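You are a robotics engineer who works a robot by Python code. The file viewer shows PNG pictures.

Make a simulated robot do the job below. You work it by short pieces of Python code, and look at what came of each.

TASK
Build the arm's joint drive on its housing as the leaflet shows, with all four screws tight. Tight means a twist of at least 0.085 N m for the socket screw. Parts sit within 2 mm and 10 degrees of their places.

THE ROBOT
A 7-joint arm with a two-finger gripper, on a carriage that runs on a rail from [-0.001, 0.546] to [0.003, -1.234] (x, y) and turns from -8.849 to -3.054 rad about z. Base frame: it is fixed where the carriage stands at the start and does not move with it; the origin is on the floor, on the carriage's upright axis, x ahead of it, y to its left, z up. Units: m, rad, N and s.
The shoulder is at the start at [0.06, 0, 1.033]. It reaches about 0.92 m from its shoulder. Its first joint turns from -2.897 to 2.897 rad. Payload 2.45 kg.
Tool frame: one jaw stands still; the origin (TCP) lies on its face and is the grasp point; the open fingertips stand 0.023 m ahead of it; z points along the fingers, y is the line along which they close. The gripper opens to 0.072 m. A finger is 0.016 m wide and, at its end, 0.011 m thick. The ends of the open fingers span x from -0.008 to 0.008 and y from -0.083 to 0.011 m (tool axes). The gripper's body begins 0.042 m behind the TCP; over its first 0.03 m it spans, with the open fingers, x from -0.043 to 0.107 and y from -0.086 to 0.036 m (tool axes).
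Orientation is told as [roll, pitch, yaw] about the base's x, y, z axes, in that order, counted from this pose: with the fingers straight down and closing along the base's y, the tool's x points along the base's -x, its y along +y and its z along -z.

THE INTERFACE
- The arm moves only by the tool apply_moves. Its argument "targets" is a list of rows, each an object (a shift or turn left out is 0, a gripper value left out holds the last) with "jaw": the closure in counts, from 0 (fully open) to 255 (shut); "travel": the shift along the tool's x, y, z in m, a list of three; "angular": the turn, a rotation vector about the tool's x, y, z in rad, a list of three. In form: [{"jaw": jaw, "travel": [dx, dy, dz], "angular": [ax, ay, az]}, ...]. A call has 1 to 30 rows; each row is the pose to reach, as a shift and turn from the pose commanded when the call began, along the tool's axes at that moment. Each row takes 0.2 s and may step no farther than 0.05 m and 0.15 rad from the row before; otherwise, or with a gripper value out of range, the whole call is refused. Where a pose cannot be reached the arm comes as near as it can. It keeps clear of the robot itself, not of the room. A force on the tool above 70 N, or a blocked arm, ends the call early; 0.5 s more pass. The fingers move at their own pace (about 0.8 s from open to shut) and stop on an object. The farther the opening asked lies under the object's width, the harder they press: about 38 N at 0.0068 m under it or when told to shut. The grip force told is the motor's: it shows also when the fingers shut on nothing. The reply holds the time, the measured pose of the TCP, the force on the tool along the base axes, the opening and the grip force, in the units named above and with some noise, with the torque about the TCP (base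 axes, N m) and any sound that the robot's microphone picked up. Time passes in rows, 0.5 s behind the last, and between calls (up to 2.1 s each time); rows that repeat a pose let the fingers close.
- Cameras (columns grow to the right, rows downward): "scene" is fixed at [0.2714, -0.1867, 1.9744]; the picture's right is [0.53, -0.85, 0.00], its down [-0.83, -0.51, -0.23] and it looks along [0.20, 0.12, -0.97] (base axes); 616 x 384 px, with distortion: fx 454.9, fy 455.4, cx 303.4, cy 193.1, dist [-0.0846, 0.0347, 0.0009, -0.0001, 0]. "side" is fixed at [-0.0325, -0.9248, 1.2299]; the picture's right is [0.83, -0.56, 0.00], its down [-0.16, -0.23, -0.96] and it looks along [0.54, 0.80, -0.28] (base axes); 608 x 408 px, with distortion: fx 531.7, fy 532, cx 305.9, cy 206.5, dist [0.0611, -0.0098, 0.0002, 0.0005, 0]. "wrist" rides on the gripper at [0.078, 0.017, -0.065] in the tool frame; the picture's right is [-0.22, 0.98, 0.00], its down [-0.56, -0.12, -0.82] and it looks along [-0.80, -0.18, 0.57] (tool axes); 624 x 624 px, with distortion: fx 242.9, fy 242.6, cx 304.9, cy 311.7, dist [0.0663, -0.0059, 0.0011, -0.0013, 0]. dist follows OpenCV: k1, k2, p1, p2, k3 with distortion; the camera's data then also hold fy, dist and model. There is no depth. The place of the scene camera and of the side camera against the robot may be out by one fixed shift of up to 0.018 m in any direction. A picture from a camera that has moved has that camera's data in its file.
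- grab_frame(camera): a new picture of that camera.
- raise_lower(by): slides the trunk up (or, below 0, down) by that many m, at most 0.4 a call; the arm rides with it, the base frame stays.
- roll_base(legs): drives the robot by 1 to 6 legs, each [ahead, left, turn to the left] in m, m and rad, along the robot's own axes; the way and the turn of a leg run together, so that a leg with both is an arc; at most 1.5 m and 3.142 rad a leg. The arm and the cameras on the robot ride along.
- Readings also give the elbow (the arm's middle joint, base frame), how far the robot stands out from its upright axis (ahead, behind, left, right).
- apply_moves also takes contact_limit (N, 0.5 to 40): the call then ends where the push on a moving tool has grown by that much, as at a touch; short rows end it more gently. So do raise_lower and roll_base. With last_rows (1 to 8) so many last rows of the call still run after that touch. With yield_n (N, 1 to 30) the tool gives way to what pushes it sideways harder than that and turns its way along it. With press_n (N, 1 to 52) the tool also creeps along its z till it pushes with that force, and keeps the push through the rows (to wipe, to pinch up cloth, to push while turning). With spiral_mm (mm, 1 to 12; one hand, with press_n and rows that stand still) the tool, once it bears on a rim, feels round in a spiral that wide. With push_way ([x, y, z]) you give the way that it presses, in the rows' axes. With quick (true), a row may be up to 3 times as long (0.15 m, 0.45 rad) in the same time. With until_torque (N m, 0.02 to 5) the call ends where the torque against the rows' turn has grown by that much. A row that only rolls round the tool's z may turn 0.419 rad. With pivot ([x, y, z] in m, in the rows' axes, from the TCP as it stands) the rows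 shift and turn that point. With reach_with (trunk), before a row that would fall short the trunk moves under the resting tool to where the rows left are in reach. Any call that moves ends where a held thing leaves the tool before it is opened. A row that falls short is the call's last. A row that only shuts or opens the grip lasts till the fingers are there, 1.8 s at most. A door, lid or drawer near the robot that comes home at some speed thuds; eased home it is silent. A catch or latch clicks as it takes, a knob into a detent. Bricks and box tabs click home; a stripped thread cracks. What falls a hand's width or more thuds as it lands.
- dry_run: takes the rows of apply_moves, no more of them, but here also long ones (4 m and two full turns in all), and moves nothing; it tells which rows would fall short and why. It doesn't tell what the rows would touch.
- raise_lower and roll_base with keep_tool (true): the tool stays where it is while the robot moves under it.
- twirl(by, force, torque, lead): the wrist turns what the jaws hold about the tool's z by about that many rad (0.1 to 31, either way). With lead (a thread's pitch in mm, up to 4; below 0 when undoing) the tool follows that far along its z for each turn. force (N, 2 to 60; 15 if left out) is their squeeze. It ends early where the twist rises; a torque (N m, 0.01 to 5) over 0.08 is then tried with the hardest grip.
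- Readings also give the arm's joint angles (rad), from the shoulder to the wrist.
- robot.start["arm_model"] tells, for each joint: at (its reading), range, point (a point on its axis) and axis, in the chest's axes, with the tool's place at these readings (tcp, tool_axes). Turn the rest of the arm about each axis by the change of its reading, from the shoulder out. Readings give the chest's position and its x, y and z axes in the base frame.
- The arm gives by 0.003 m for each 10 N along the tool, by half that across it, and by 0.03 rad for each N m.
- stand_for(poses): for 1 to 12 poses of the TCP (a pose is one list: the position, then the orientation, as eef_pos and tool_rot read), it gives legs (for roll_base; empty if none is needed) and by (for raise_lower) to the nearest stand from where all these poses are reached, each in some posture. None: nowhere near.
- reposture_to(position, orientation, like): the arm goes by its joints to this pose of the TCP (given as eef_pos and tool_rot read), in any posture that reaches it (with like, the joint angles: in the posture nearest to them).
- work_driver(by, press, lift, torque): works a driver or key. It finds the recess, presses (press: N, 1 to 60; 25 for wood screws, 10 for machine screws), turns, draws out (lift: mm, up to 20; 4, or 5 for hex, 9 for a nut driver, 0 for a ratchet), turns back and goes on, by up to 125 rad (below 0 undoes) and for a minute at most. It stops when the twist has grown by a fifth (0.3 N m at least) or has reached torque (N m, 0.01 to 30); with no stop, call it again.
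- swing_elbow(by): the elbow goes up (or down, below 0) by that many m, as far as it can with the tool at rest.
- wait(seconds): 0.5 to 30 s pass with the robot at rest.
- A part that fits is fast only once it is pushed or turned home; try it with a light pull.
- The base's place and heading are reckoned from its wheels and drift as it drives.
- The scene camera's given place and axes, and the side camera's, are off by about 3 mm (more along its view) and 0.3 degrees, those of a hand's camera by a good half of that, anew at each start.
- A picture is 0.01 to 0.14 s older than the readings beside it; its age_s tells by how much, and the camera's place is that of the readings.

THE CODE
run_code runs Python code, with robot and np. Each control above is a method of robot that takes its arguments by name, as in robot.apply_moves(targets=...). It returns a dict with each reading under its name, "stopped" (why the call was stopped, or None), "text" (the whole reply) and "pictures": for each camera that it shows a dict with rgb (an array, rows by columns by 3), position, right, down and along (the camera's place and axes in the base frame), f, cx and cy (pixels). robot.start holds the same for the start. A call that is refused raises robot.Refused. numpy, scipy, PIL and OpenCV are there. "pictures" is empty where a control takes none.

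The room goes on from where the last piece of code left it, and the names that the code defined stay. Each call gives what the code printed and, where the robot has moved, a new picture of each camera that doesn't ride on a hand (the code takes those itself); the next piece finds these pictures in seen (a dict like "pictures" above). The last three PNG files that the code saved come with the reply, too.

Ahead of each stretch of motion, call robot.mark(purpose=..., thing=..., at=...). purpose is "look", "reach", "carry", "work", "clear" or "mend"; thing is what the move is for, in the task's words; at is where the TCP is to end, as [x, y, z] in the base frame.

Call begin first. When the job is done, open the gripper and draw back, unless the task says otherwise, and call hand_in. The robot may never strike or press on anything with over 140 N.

Request:
begin()

```text
The code runs in /workdir/runs/start0.
time_s: 0.0
eef_pos: [0.2557, -0.3619, 1.1535]
tool_rot: [-0.001, 0.0, -0.002]
ft_force: [0.3, 0.6, 0.3]
ft_torque: [-0.01, -0.01, -0.01]
width: 0.072
finger_force: 0.1
joint angles: [0.97, 0.148, -0.117, 1.831, -0.37, 1.374, -1.484]
elbow: [0.1124, -0.0833, 1.4314]
trunk travel left (down, up): [-0.516, 0.074]
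robot x, y, heading: [-0.0013, 0.0007, -0.002]
stands out: [0.316, 0.228, 0.756, 1.445]
chest position: [0.0006, 0.0008, 1.0331]
chest axes: [[1.0, 0.0, 0.0], [0.0, 1.0, 0.0], [0.0, 0.0, 1.0]]
at 0 s; pictures: scene, side
```

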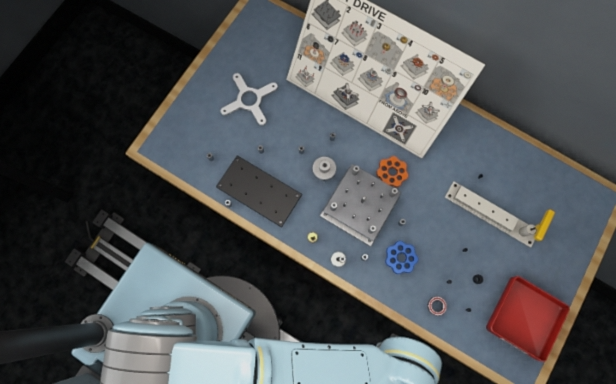

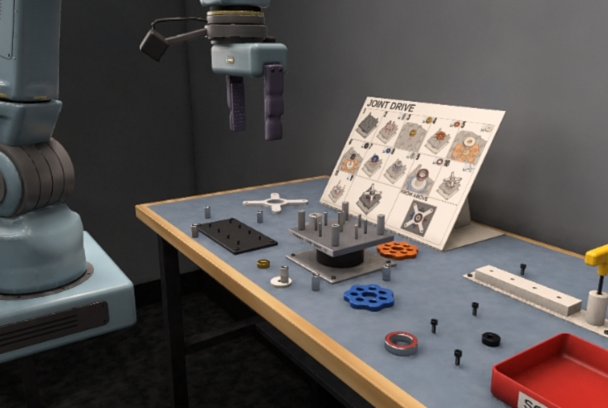

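```python
import cv2, json
from PIL import Image
print(robot.start.keys())
for k,v in robot.start.items():
    if k!='pictures': print(k, v)
for c,p in robot.start['pictures'].items():
    print(c,{k:v for k,v in p.items() if k!='rgb'})
w=robot.grab_frame(camera='wrist')
print(w.keys())
p=w['pictures']['wrist']; print({k:v for k,v in p.items() if k!='rgb'})
Image.fromarray(p['rgb']).save('w0.png')
for c in ['scene','side']:
    im=robot.start['pictures'][c]['rgb']
    Image.fromarray(im).resize((im.shape[1]*3,im.shape[0]*3),Image.LANCZOS).save(c+'0.png')
```

```text
dict_keys(['stopped', 'text', 'time_s', 'eef_pos', 'tool_rot', 'ft_force', 'ft_torque', 'width', 'finger_force', 'joint angles', 'elbow', 'trunk travel left (down, up)', 'robot x, y, heading', 'stands out', 'chest position', 'chest axes', 'pictures', 'arm_model'])
stopped None
text time_s: 0.0
eef_pos: [0.2557, -0.3619, 1.1535]
tool_rot: [-0.001, 0.0, -0.002]
ft_force: [0.3, 0.6, 0.3]
ft_torque: [-0.01, -0.01, -0.01]
width: 0.072
finger_force: 0.1
joint angles: [0.97, 0.148, -0.117, 1.831, -0.37, 1.374, -1.484]
elbow: [0.1124, -0.0833, 1.4314]
trunk travel left (down, up): [-0.516, 0.074]
robot x, y, heading: [-0.0013, 0.0007, -0.002]
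stands out: [0.316, 0.228, 0.756, 1.445]
chest position: [0.0006, 0.0008, 1.0331]
chest axes: [[1.0, 0.0, 0.0], [0.0, 1.0, 0.0], [0.0, 0.0, 1.0]]
time_s 0.0
eef_pos [0.2557, -0.3619, 1.1535]
tool_rot [-0.001, 0.0, -0.002]
ft_force [0.3, 0.6, 0.3]
ft_torque [-0.01, -0.01, -0.01]
width 0.072
finger_force 0.1
joint angles [0.97, 0.148, -0.117, 1.831, -0.37, 1.374, -1.484]
elbow [0.1124, -0.0833, 1.4314]
trunk travel left (down, up) [-0.516, 0.074]
robot x, y, heading [-0.0013, 0.0007, -0.002]
stands out [0.316, 0.228, 0.756, 1.445]
chest position [0.0006, 0.0008, 1.0331]
chest axes [[1.0, 0.0, 0.0], [0.0, 1.0, 0.0], [0.0, 0.0, 1.0]]
arm_model {'at': [0.97128, 0.14923, -0.11659, 1.8305, -0.36984, 1.37392, -1.48353], 'range': [[-2.86234, 2.86234], [-1.46608, 2.05949], [-2.56563, 2.56563], [0.03491, 2.56563], [-2.86234, 2.86234], [-2.86234, 2.86234], [-3.00197, 3.00197]], 'point': [[0.06, 0.0, -0.1684], [0.06, 0.0, 0.0], [0.0702, -0.0149, 0.1204], [0.1116, -0.0833, 0.3957], [0.1629, -0.1811, 0.3897], [0.2558, -0.3608, 0.3023], [0.2558, -0.3608, 0.2323]], 'axis': [[0.0, 0.0, -1.0], [0.8256, 0.5643, 0.0], [0.0839, -0.1227, 0.9889], [0.8848, 0.4656, -0.0173], [0.4214, -0.8156, -0.3966], [0.8629, 0.0755, -0.4996], [0.0006, 0.0, -1.0]], 'slides': [False, False, False, False, False, False, False], 'tcp': [0.2559, -0.3608, 0.1207], 'tool_axes': [[-1.0, 0.0, -0.0006], [0.0, 1.0, 0.0], [0.0006, 0.0, -1.0]]}
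scene {'position': array([ 0.2714, -0.1867,  1.9744]), 'right': array([ 0.5265, -0.8502,  0.    ]), 'down': array([-0.8273, -0.5124, -0.2303]), 'along': array([ 0.1958,  0.1213, -0.9731]), 'f': 454.9, 'cx': 303.4, 'cy': 193.1, 'fy': 455.4, 'dist': array([-0.0846,  0.0347,  0.0009, -0.0001,  0.    ]), 'model': 'radial', 'age_s': 0.115}
wrist {'position': array([ 0.1783, -0.3433,  1.2191]), 'right': array([2.174e-01, 9.760e-01, 4.000e-04]), 'down': array([ 0.559 , -0.1249,  0.8197]), 'along': array([ 0.8001, -0.178 , -0.5728]), 'f': 242.9, 'cx': 304.9, 'cy': 311.7, 'fy': 242.6, 'dist': array([ 0.0663, -0.0059,  0.0011, -0.0013,  0.    ]), 'model': 'radial', 'age_s': 0.044}
side {'position': array([-0.0325, -0.9248,  1.2299]), 'right': array([ 0.8289, -0.5594,  0.    ]), 'down': array([-0.1566, -0.232 , -0.96  ]), 'along': array([ 0.537 ,  0.7958, -0.2799]), 'f': 531.7, 'cx': 305.9, 'cy': 206.5, 'fy': 532.0, 'dist': array([ 0.0611, -0.0098,  0.0002,  0.0005,  0.    ]), 'model': 'radial', 'age_s': 0.098}
dict_keys(['stopped', 'text', 'taken', 'pictures'])
{'position': array([ 0.1783, -0.3433,  1.2191]), 'right': array([2.174e-01, 9.760e-01, 4.000e-04]), 'down': array([ 0.559 , -0.1249,  0.8197]), 'along': array([ 0.8001, -0.178 , -0.5728]), 'f': 242.9, 'cx': 304.9, 'cy': 311.7, 'fy': 242.6, 'dist': array([ 0.0663, -0.0059,  0.0011, -0.0013,  0.    ]), 'model': 'radial', 'age_s': 0.044}
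at 0 s; pictures: w0.png, scene0.png, side0.png
```

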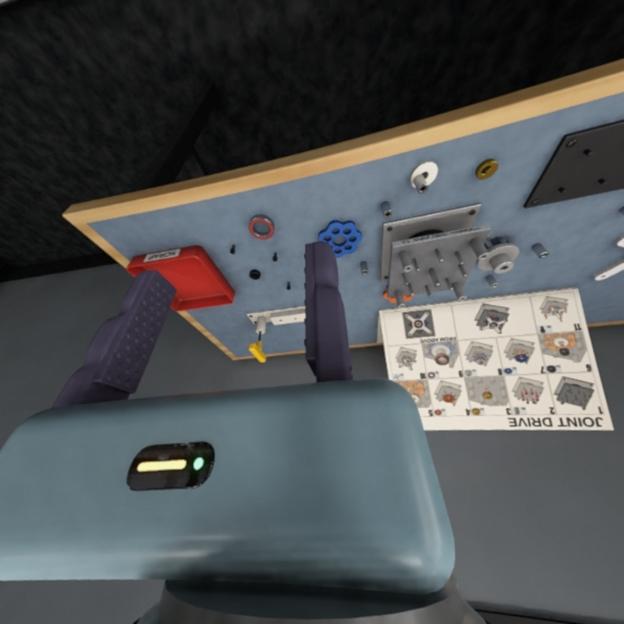

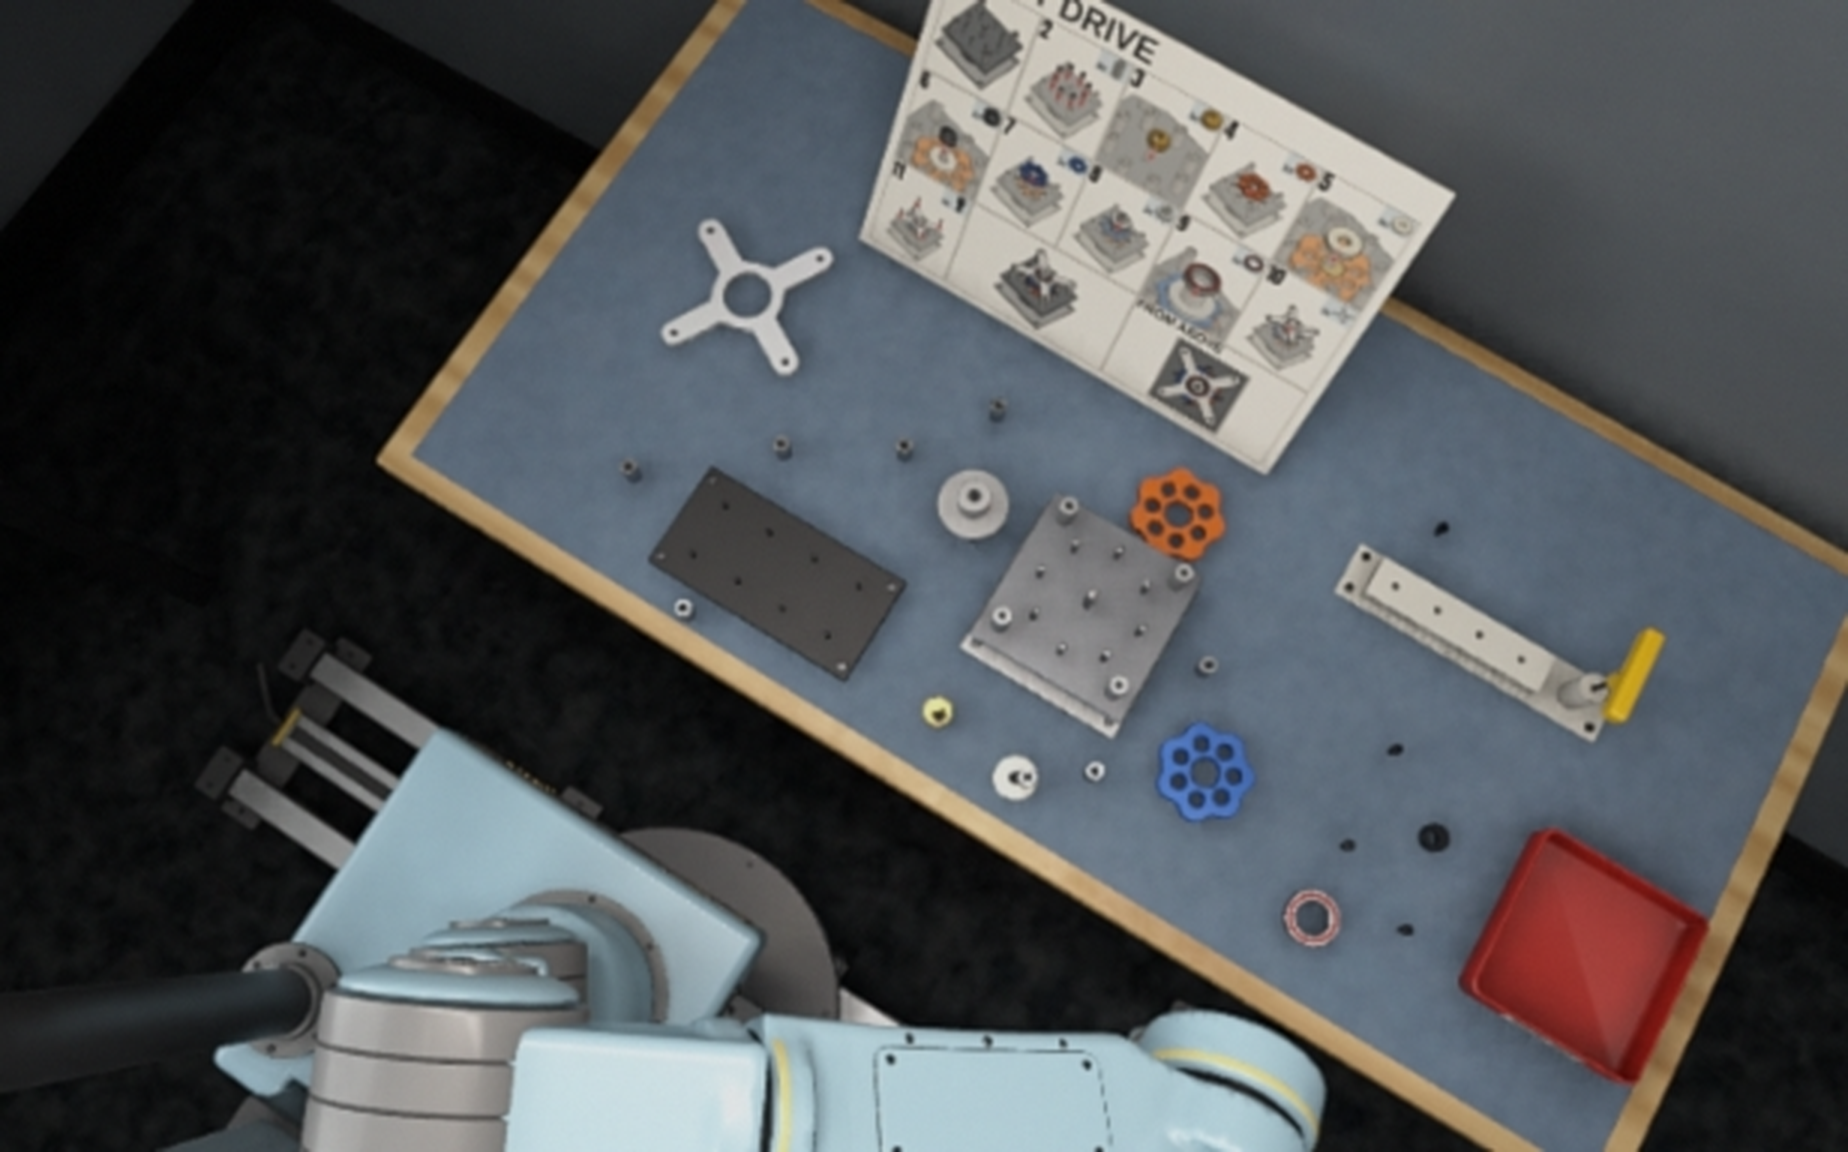

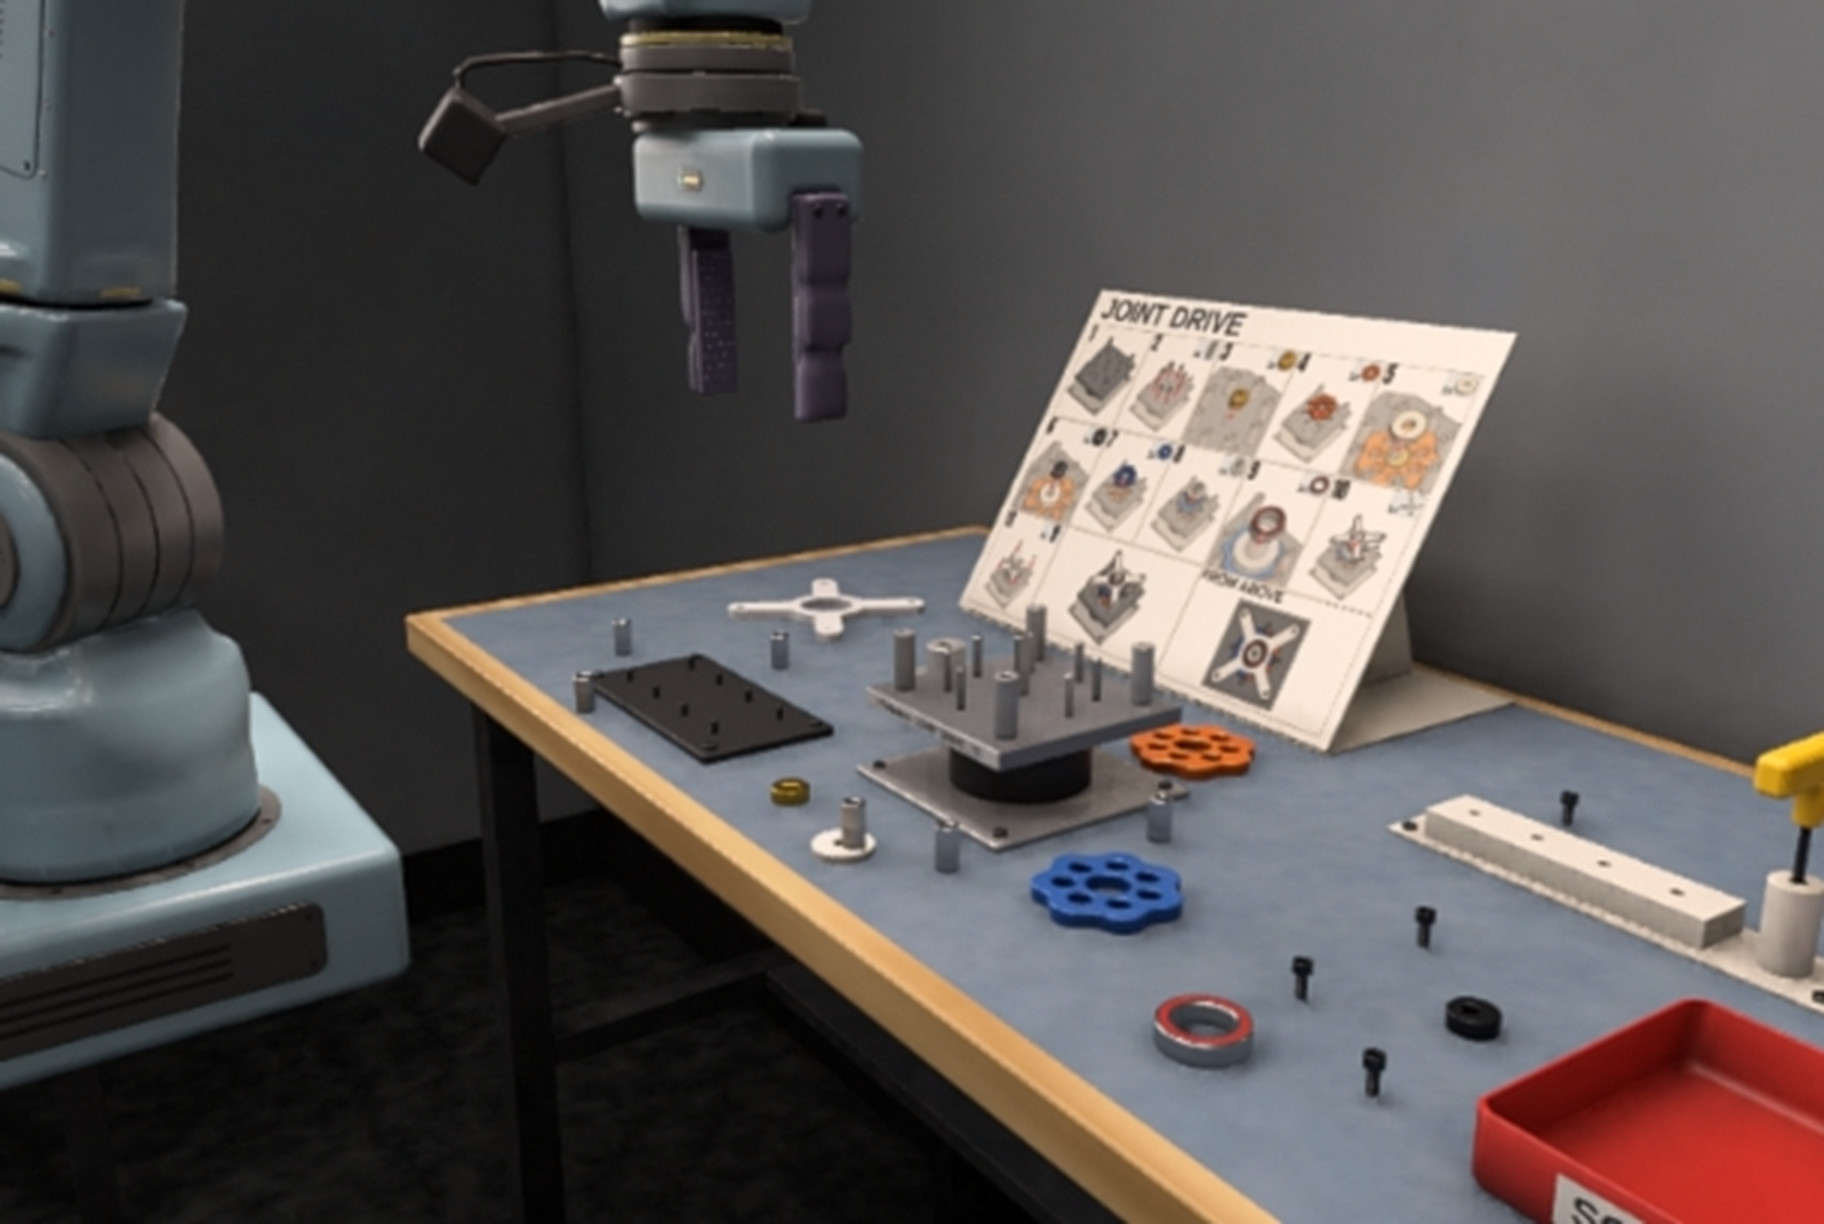

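```python
def grab(cam,n=1):
    ims=[]
    for i in range(n):
        p=robot.grab_frame(camera=cam)['pictures'][cam]
        ims.append(p['rgb'].astype(np.float32))
    p=dict(p); p['rgb']=np.mean(ims,0)
    return p
def crop(p,box,s=6,name='c.png',rot=0,gamma=1):
    im=p['rgb'] if isinstance(p,dict) else p
    x0,y0,x1,y1=box
    c=im[y0:y1,x0:x1].astype(np.float32)
    c=cv2.resize(c,None,fx=s,fy=s,interpolation=cv2.INTER_CUBIC)
    c=255*(np.clip(c,0,255)/255)**gamma
    c=np.clip(c,0,255).astype(np.uint8)
    if rot: c=np.ascontiguousarray(np.rot90(c,rot))
    if name: Image.fromarray(c).save(name)
    return c
import time
t=time.time()
S0=grab('scene',10); D0=grab('side',10); W0=grab('wrist',10)
print(time.time()-t)
crop(S0,(275,0,495,165),7,'a.png')
crop(D0,(310,85,515,260),7,'b.png')
crop(W0,(365,275,624,440),6,'c.png',rot=2)
```

```text
17.379013061523438
at 0 s; pictures: a.png, b.png, c.png
```

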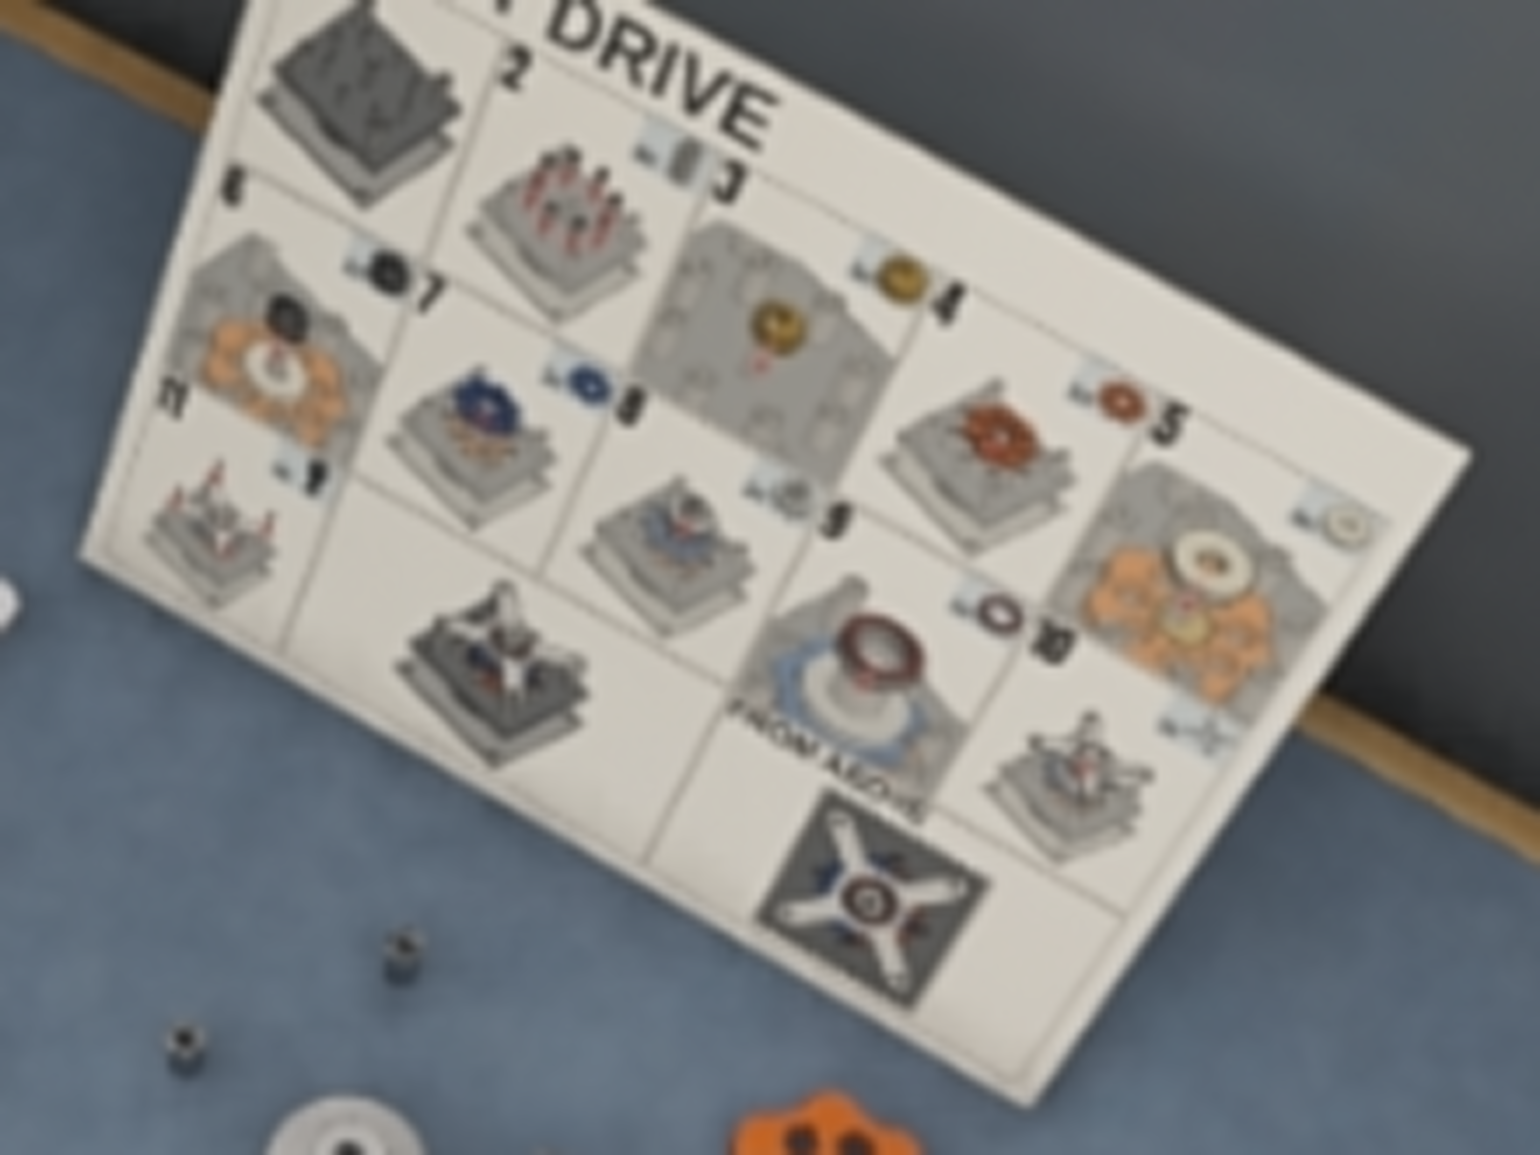

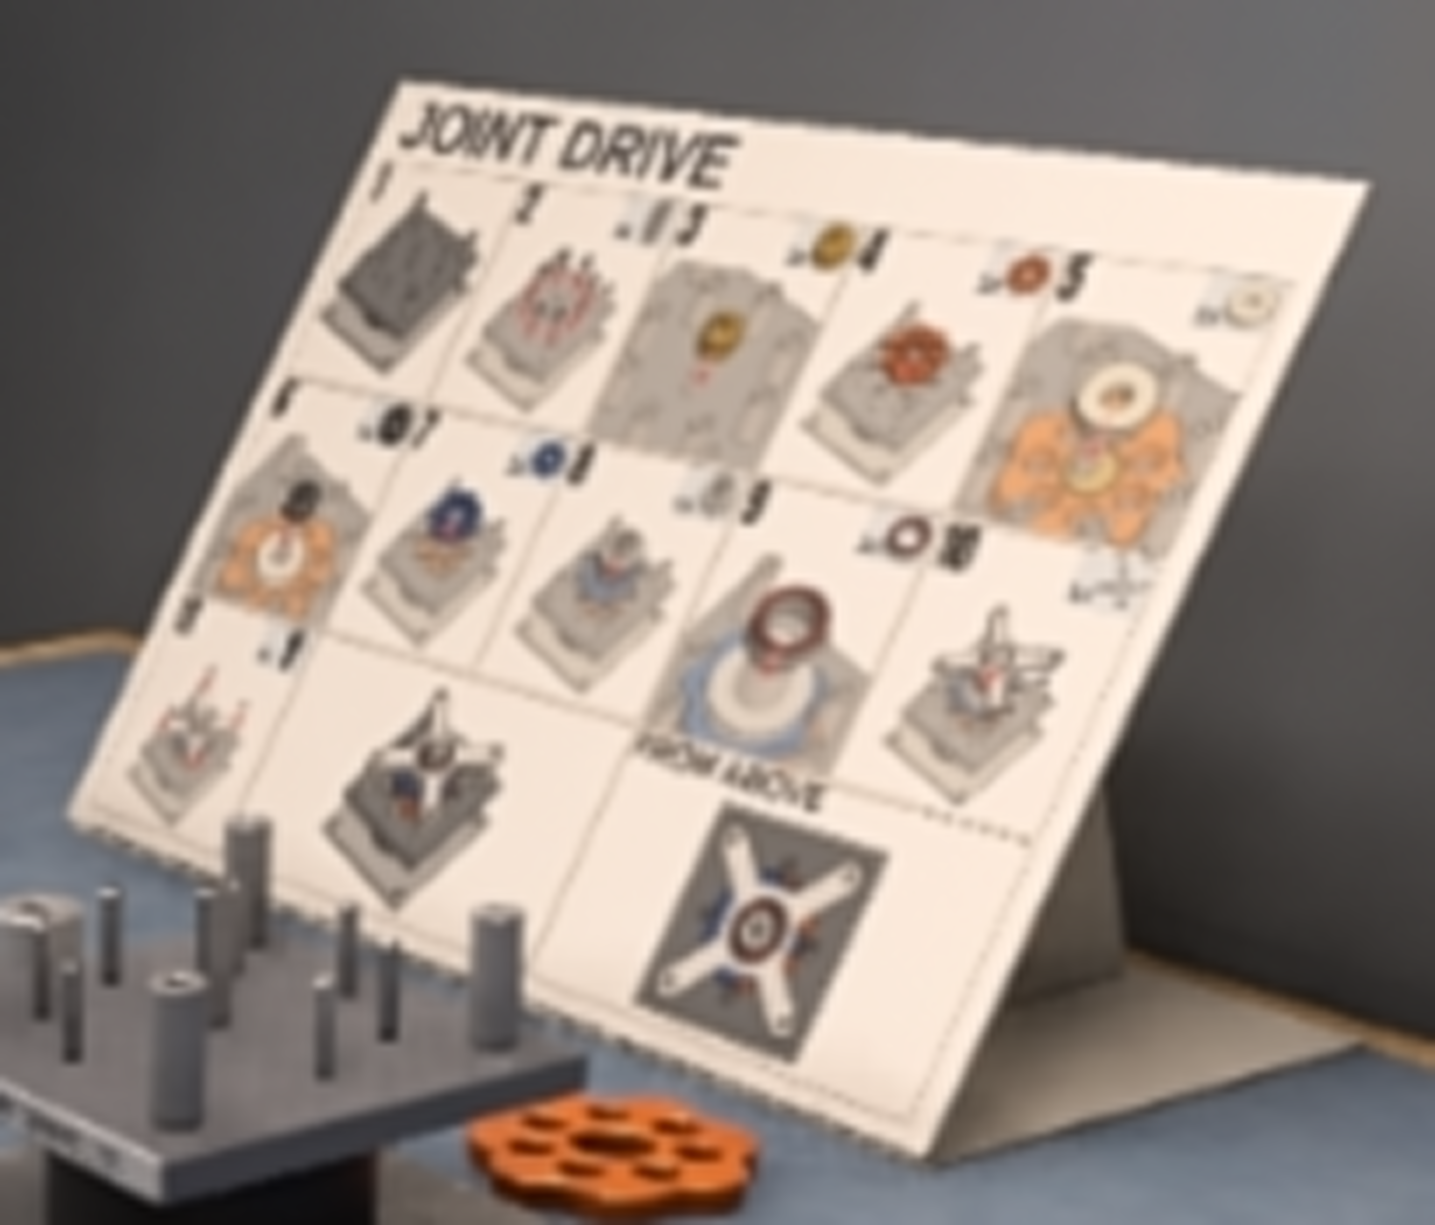

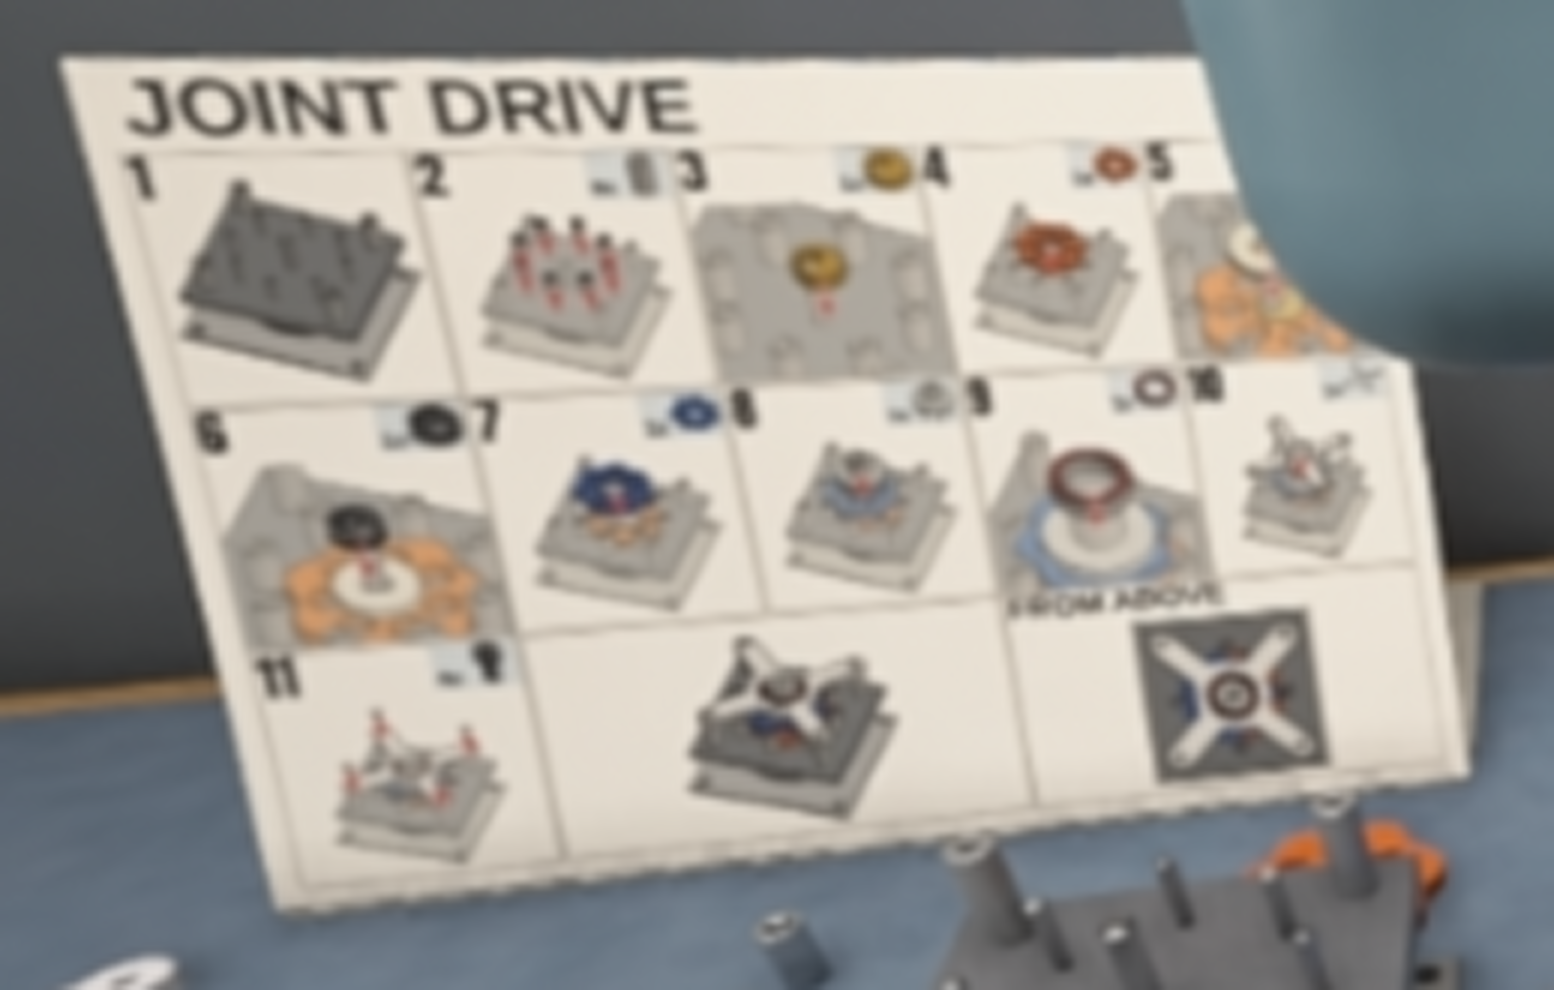

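```python
crop(S0,(295,120,435,285),9,'a.png')
crop(D0,(245,190,430,320),9,'b.png')
crop(W0,(305,145,565,320),6,'c.png',rot=2)
```

```text
at 0 s; pictures: a.png, b.png, c.png
```

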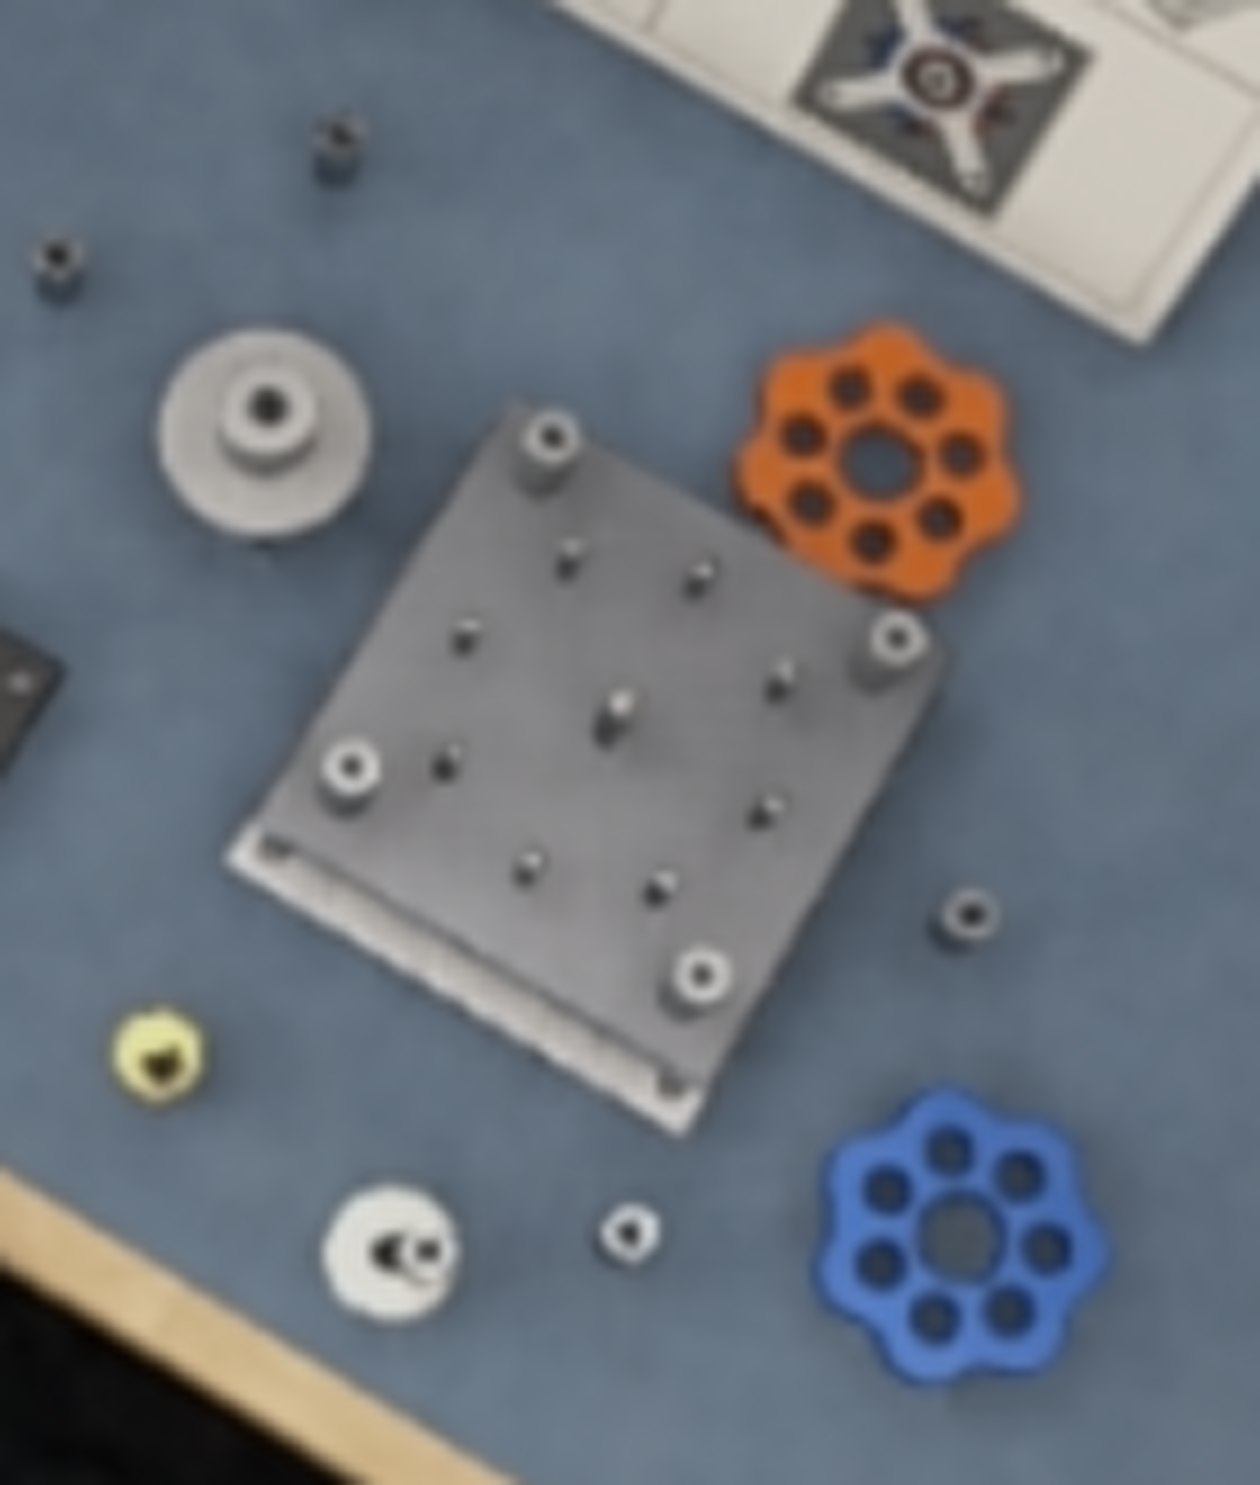

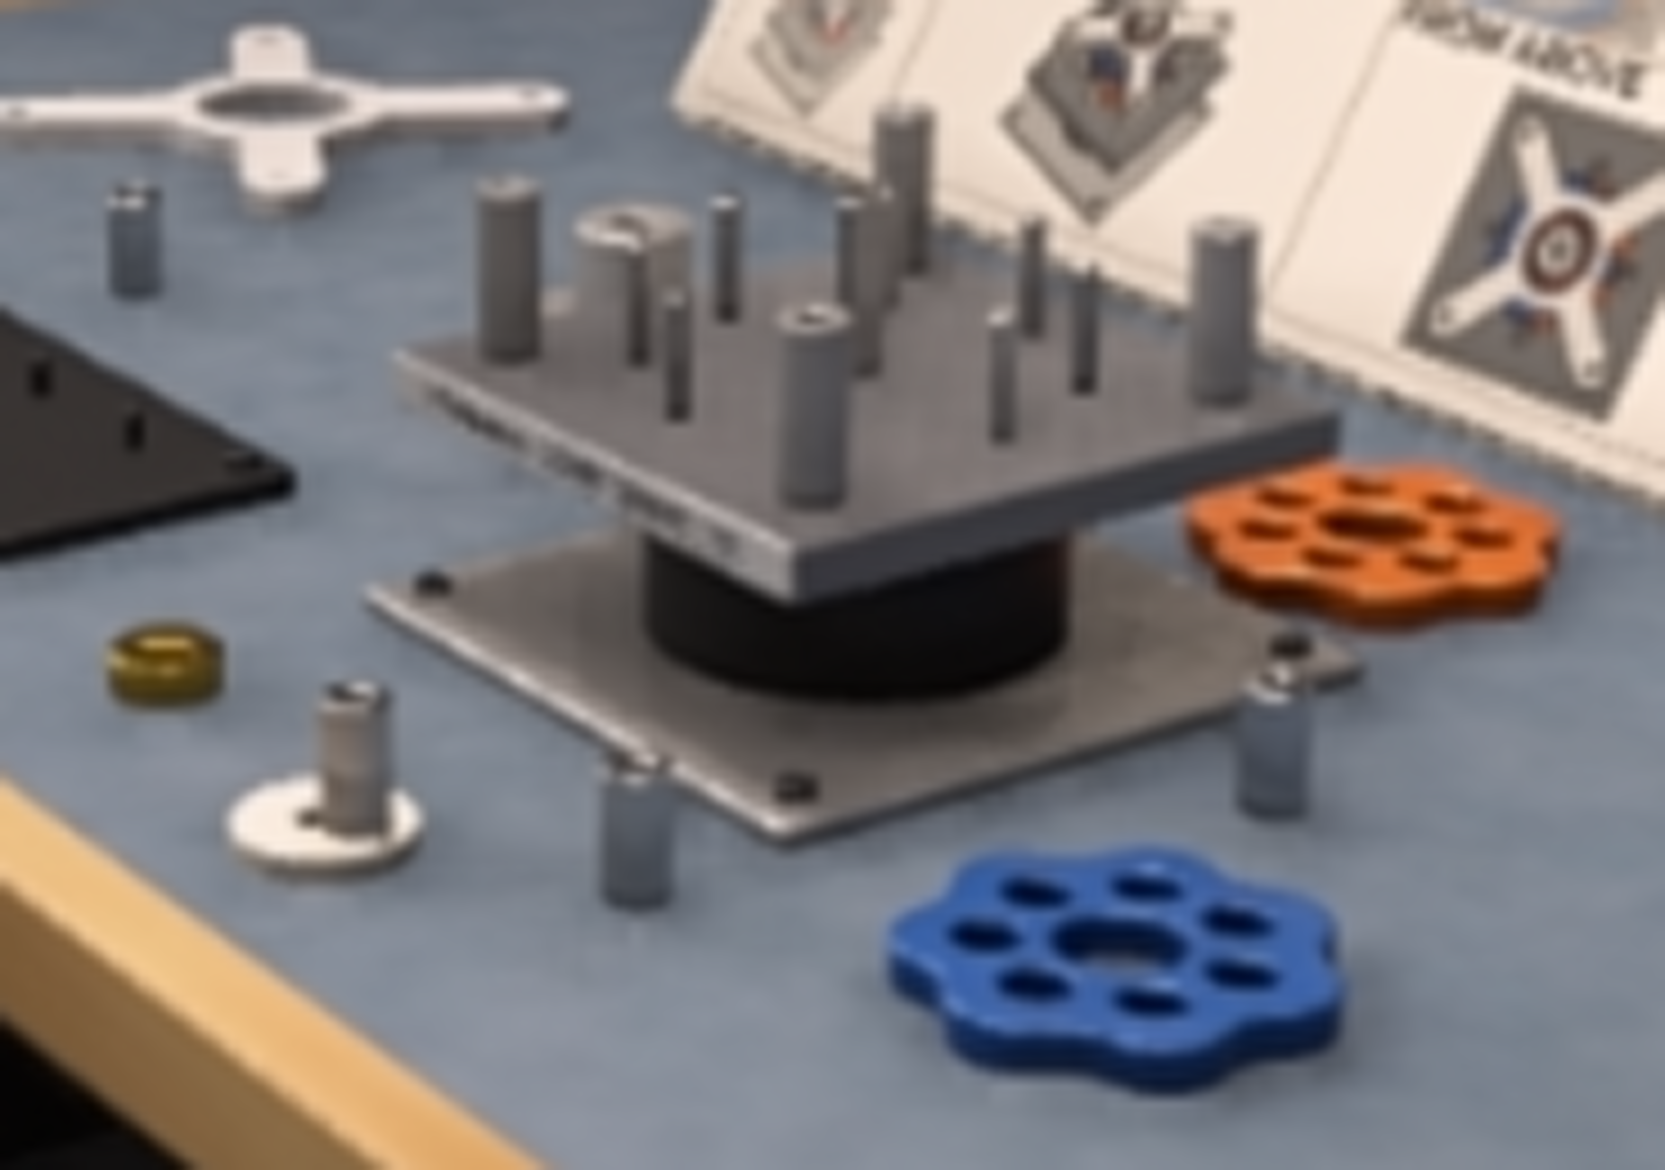

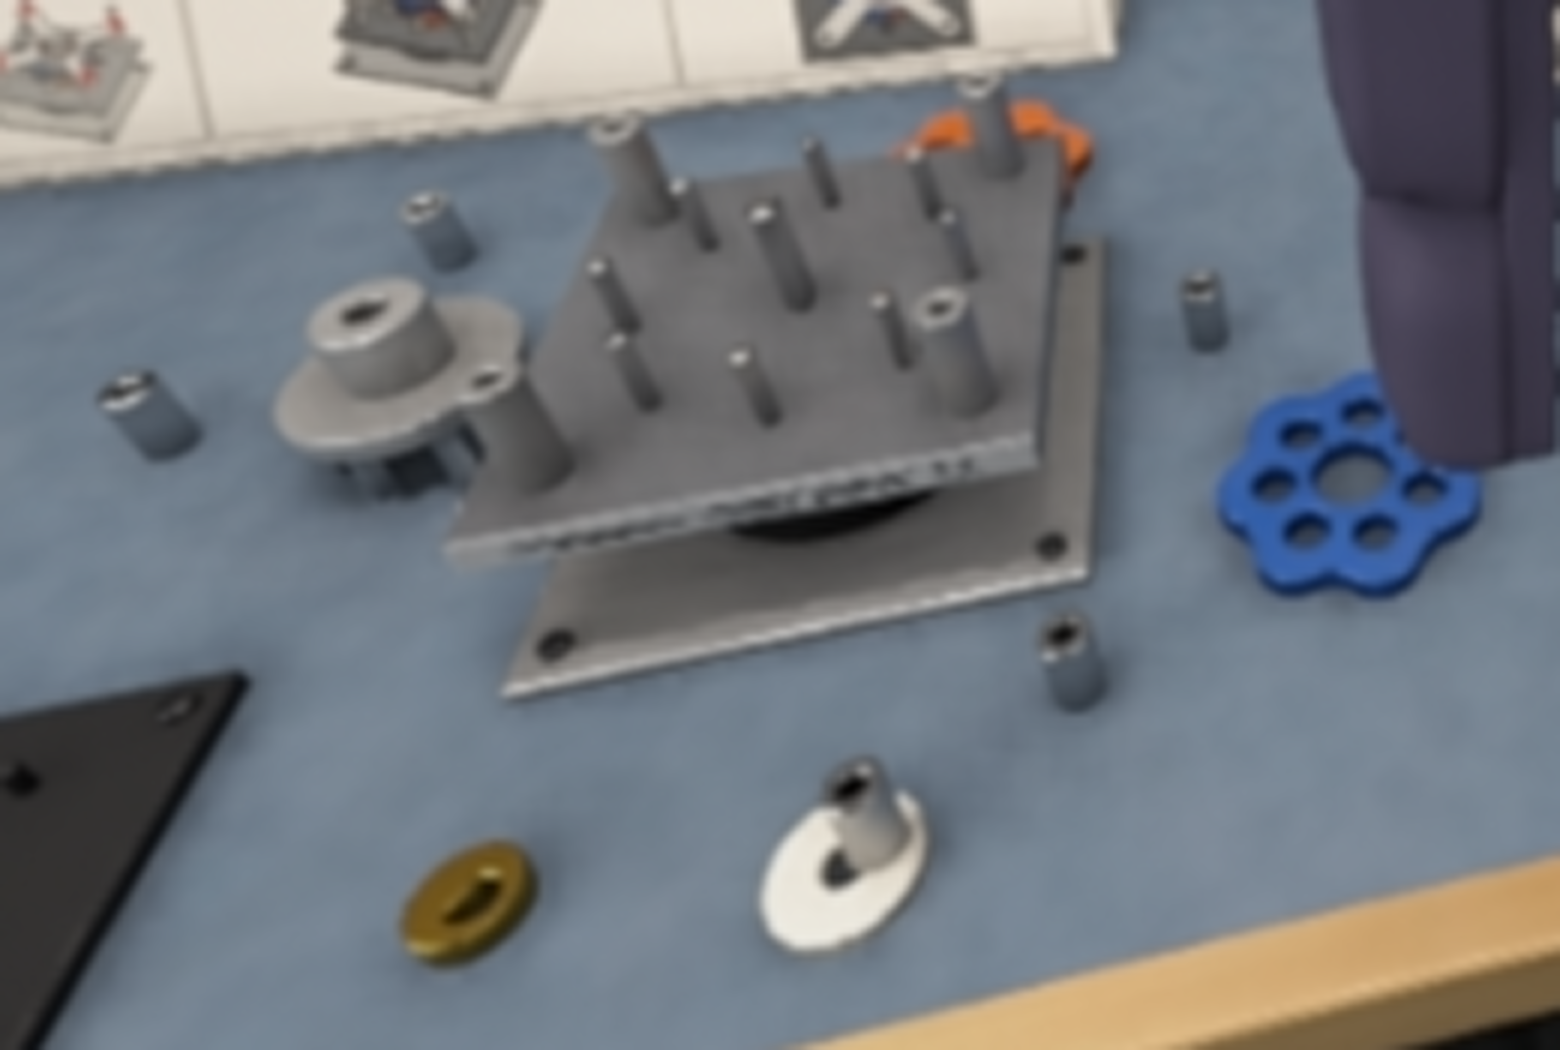

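```python
from scipy.spatial.transform import Rotation as Rot
from scipy.optimize import least_squares
np.set_printoptions(precision=4,suppress=True,linewidth=150)
def KD(p): return np.array([[p['f'],0,p['cx']],[0,p['fy'],p['cy']],[0,0,1.]]),np.array(p['dist'],float)
def CR(p):
    M=np.array([p['right'],p['down'],p['along']],float)
    u,s,vt=np.linalg.svd(M); return u@vt
def ray(p,uv):
    K,d=KD(p)
    uv=np.array(uv,float).reshape(-1,1,2)
    n=cv2.undistortPointsIter(uv,K,d,None,None,(cv2.TERM_CRITERIA_COUNT|cv2.TERM_CRITERIA_EPS,50,1e-10)).reshape(-1,2)
    v=np.c_[n,np.ones(len(n))]@CR(p)
    v/=np.linalg.norm(v,axis=1)[:,None]
    return v if len(v)>1 else v[0]
def proj(p,X):
    X=np.array(X,float); sh=X.shape
    c=(X.reshape(-1,3)-p['position'])@CR(p).T
    x=c[:,0]/c[:,2]; y=c[:,1]/c[:,2]; k1,k2,p1,p2,k3=p['dist']
    r2=x*x+y*y; f=1+k1*r2+k2*r2*r2+k3*r2**3
    xd=x*f+2*p1*x*y+p2*(r2+2*x*x); yd=y*f+p1*(r2+2*y*y)+2*p2*x*y
    return np.stack([p['f']*xd+p['cx'],p['fy']*yd+p['cy']],-1).reshape(sh[:-1]+(2,))
def onz(p,uv,z):
    v=ray(p,uv); o=np.array(p['position'])
    t=(z-o[2])/v[...,2]
    return o+v*np.array(t)[...,None]
def tri(obs):
    A=np.zeros((3,3)); b=np.zeros(3)
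    for p,uv in obs:
        v=ray(p,uv); M=np.eye(3)-np.outer(v,v); A+=M; b+=M@p['position']
    X=np.linalg.solve(A,b)
    return X,[np.round(proj(p,X)-uv,1) for p,uv in obs]
sa=lambda u,v:np.array([295+(u+.5)/9-.5,120+(v+.5)/9-.5])
sb=lambda u,v:np.array([245+(u+.5)/9-.5,190+(v+.5)/9-.5])
sc=lambda u,v:np.array([305+(1559-u+.5)/6-.5,145+(1049-v+.5)/6-.5])
PT={'A':((351,767),(509,187),(484,381)),'B':((701,974),(814,318),(939,307)),'C':((897,638),(1224,229),(980,86)),'D':((551,436),(903,113),(614,130)),
'rw':((427,1250),(354,692),(850,788)),'r2':((630,1232),(636,765),(1063,634)),'r3':((971,914),(1273,682),(1201,287)),'hub':((267,406),(632,226),(364,311)),
'blue':((961,1236),(1120,941),(1353,474)),'baseA':((226,857),(365,597),(503,692)),'baseB':((682,1135),(785,835),(1088,574)),'wash':((390,1252),(326,822),(843,868))}
for k,(a,b,c) in PT.items():
    print(k,tri([(S0,sa(*a)),(D0,sb(*b))]),tri([(S0,sa(*a)),(D0,sb(*b)),(W0,sc(*c))]))
```

```text
A (array([ 0.4916, -0.1323,  0.9455]), [array([-0.,  0.]), array([ 0., -0.])]) (array([ 0.4907, -0.1348,  0.9414]), [array([0.6, 1.2]), array([0.4, 2.5]), array([4.2, 2.6])])
B (array([ 0.4925, -0.2357,  0.945 ]), [array([ 0., -0.]), array([-0.,  0.])]) (array([ 0.491 , -0.2392,  0.9419]), [array([0.8, 1.5]), array([0.4, 2.4]), array([3.7, 2.4])])
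C (array([ 0.5959, -0.2355,  0.9448]), [array([ 0., -0.]), array([-0.1,  0. ])]) (array([ 0.5946, -0.2389,  0.941 ]), [array([0.7, 1.5]), array([0.6, 2.6]), array([3.3, 2.4])])
D (array([ 0.5955, -0.1315,  0.9447]), [array([ 0., -0.]), array([-0.,  0.])]) (array([ 0.5951, -0.134 ,  0.9405]), [array([0.7, 1.2]), array([0.6, 2.4]), array([3.7, 2.3])])
rw (array([ 0.4032, -0.2133,  0.8817]), [array([-0.1,  0.1]), array([ 0.2, -0. ])]) (array([ 0.401 , -0.2171,  0.8793]), [array([0.7, 1.8]), array([0.3, 2.3]), array([4.2, 2.9])])
r2 (array([ 0.4368, -0.2575,  0.8747]), [array([-0.1,  0.1]), array([ 0.2, -0. ])]) (array([ 0.4345, -0.2613,  0.8728]), [array([0.7, 1.8]), array([0.3, 2.1]), array([3.6, 2.4])])
r3 (array([ 0.5605, -0.2937,  0.875 ]), [array([-0.1,  0. ]), array([ 0.2, -0. ])]) (array([ 0.5581, -0.2979,  0.8727]), [array([0.7, 1.9]), array([0.7, 2.3]), array([3.2, 2. ])])
hub (array([ 0.5744, -0.0589,  0.904 ]), [array([-0.1,  0. ]), array([ 0.1, -0. ])]) (array([ 0.5743, -0.0611,  0.8999]), [array([0.6, 1. ]), array([0.7, 2.1]), array([4. , 1.9])])
blue (array([ 0.4861, -0.3364,  0.8576]), [array([-0.,  0.]), array([ 0., -0.])]) (array([ 0.483 , -0.3405,  0.8561]), [array([0.7, 2. ]), array([0.2, 2.2]), array([3.2, 2.4])])
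baseA (array([ 0.4702, -0.1104,  0.8523]), [array([-0.4,  0.2]), array([ 0.6, -0.1])]) (array([ 0.4691, -0.1133,  0.8492]), [array([0.3, 1.4]), array([0.9, 2. ]), array([4. , 1.9])])
baseB (array([ 0.4708, -0.2579,  0.8522]), [array([-0.,  0.]), array([ 0.1, -0. ])]) (array([ 0.4686, -0.2619,  0.8505]), [array([0.8, 1.7]), array([0.4, 2.1]), array([3.5, 2. ])])
wash (array([ 0.401 , -0.2058,  0.853 ]), [array([-0.1,  0. ]), array([ 0.1, -0. ])]) (array([ 0.3988, -0.2094,  0.8509]), [array([0.7, 1.6]), array([0.1, 2.2]), array([3.8, 2.7])])
at 0 s; pictures: none, as the robot has not moved
```

```python
Xs=np.array([tri([(S0,sa(*a)),(D0,sb(*b))])[0] for a,b,c in PT.values()])
uw=np.array([sc(*c) for a,b,c in PT.values()])
r=least_squares(lambda s:(proj(W0,Xs+s)-uw).ravel(),np.zeros(3))
print(r.x,r.fun.round(1))
SH=r.x
crop(S0,(195,60,345,235),8,'a.png')
crop(S0,(415,160,575,330),8,'b.png')
crop(D0,(375,235,608,375),7,'c.png')
```

```text
[-0.0051 -0.0088 -0.0063] [-0.3  0.2 -0.1 -0.1  0.2  0.6  0.2  0.4 -0.1  0.2 -0.1 -0.2  0.6  0.   0.2 -0.3  0.3  0.2 -0.1 -0.6  0.2 -0.5 -0.5  0.1]
at 0 s; pictures: a.png, b.png, c.png
```

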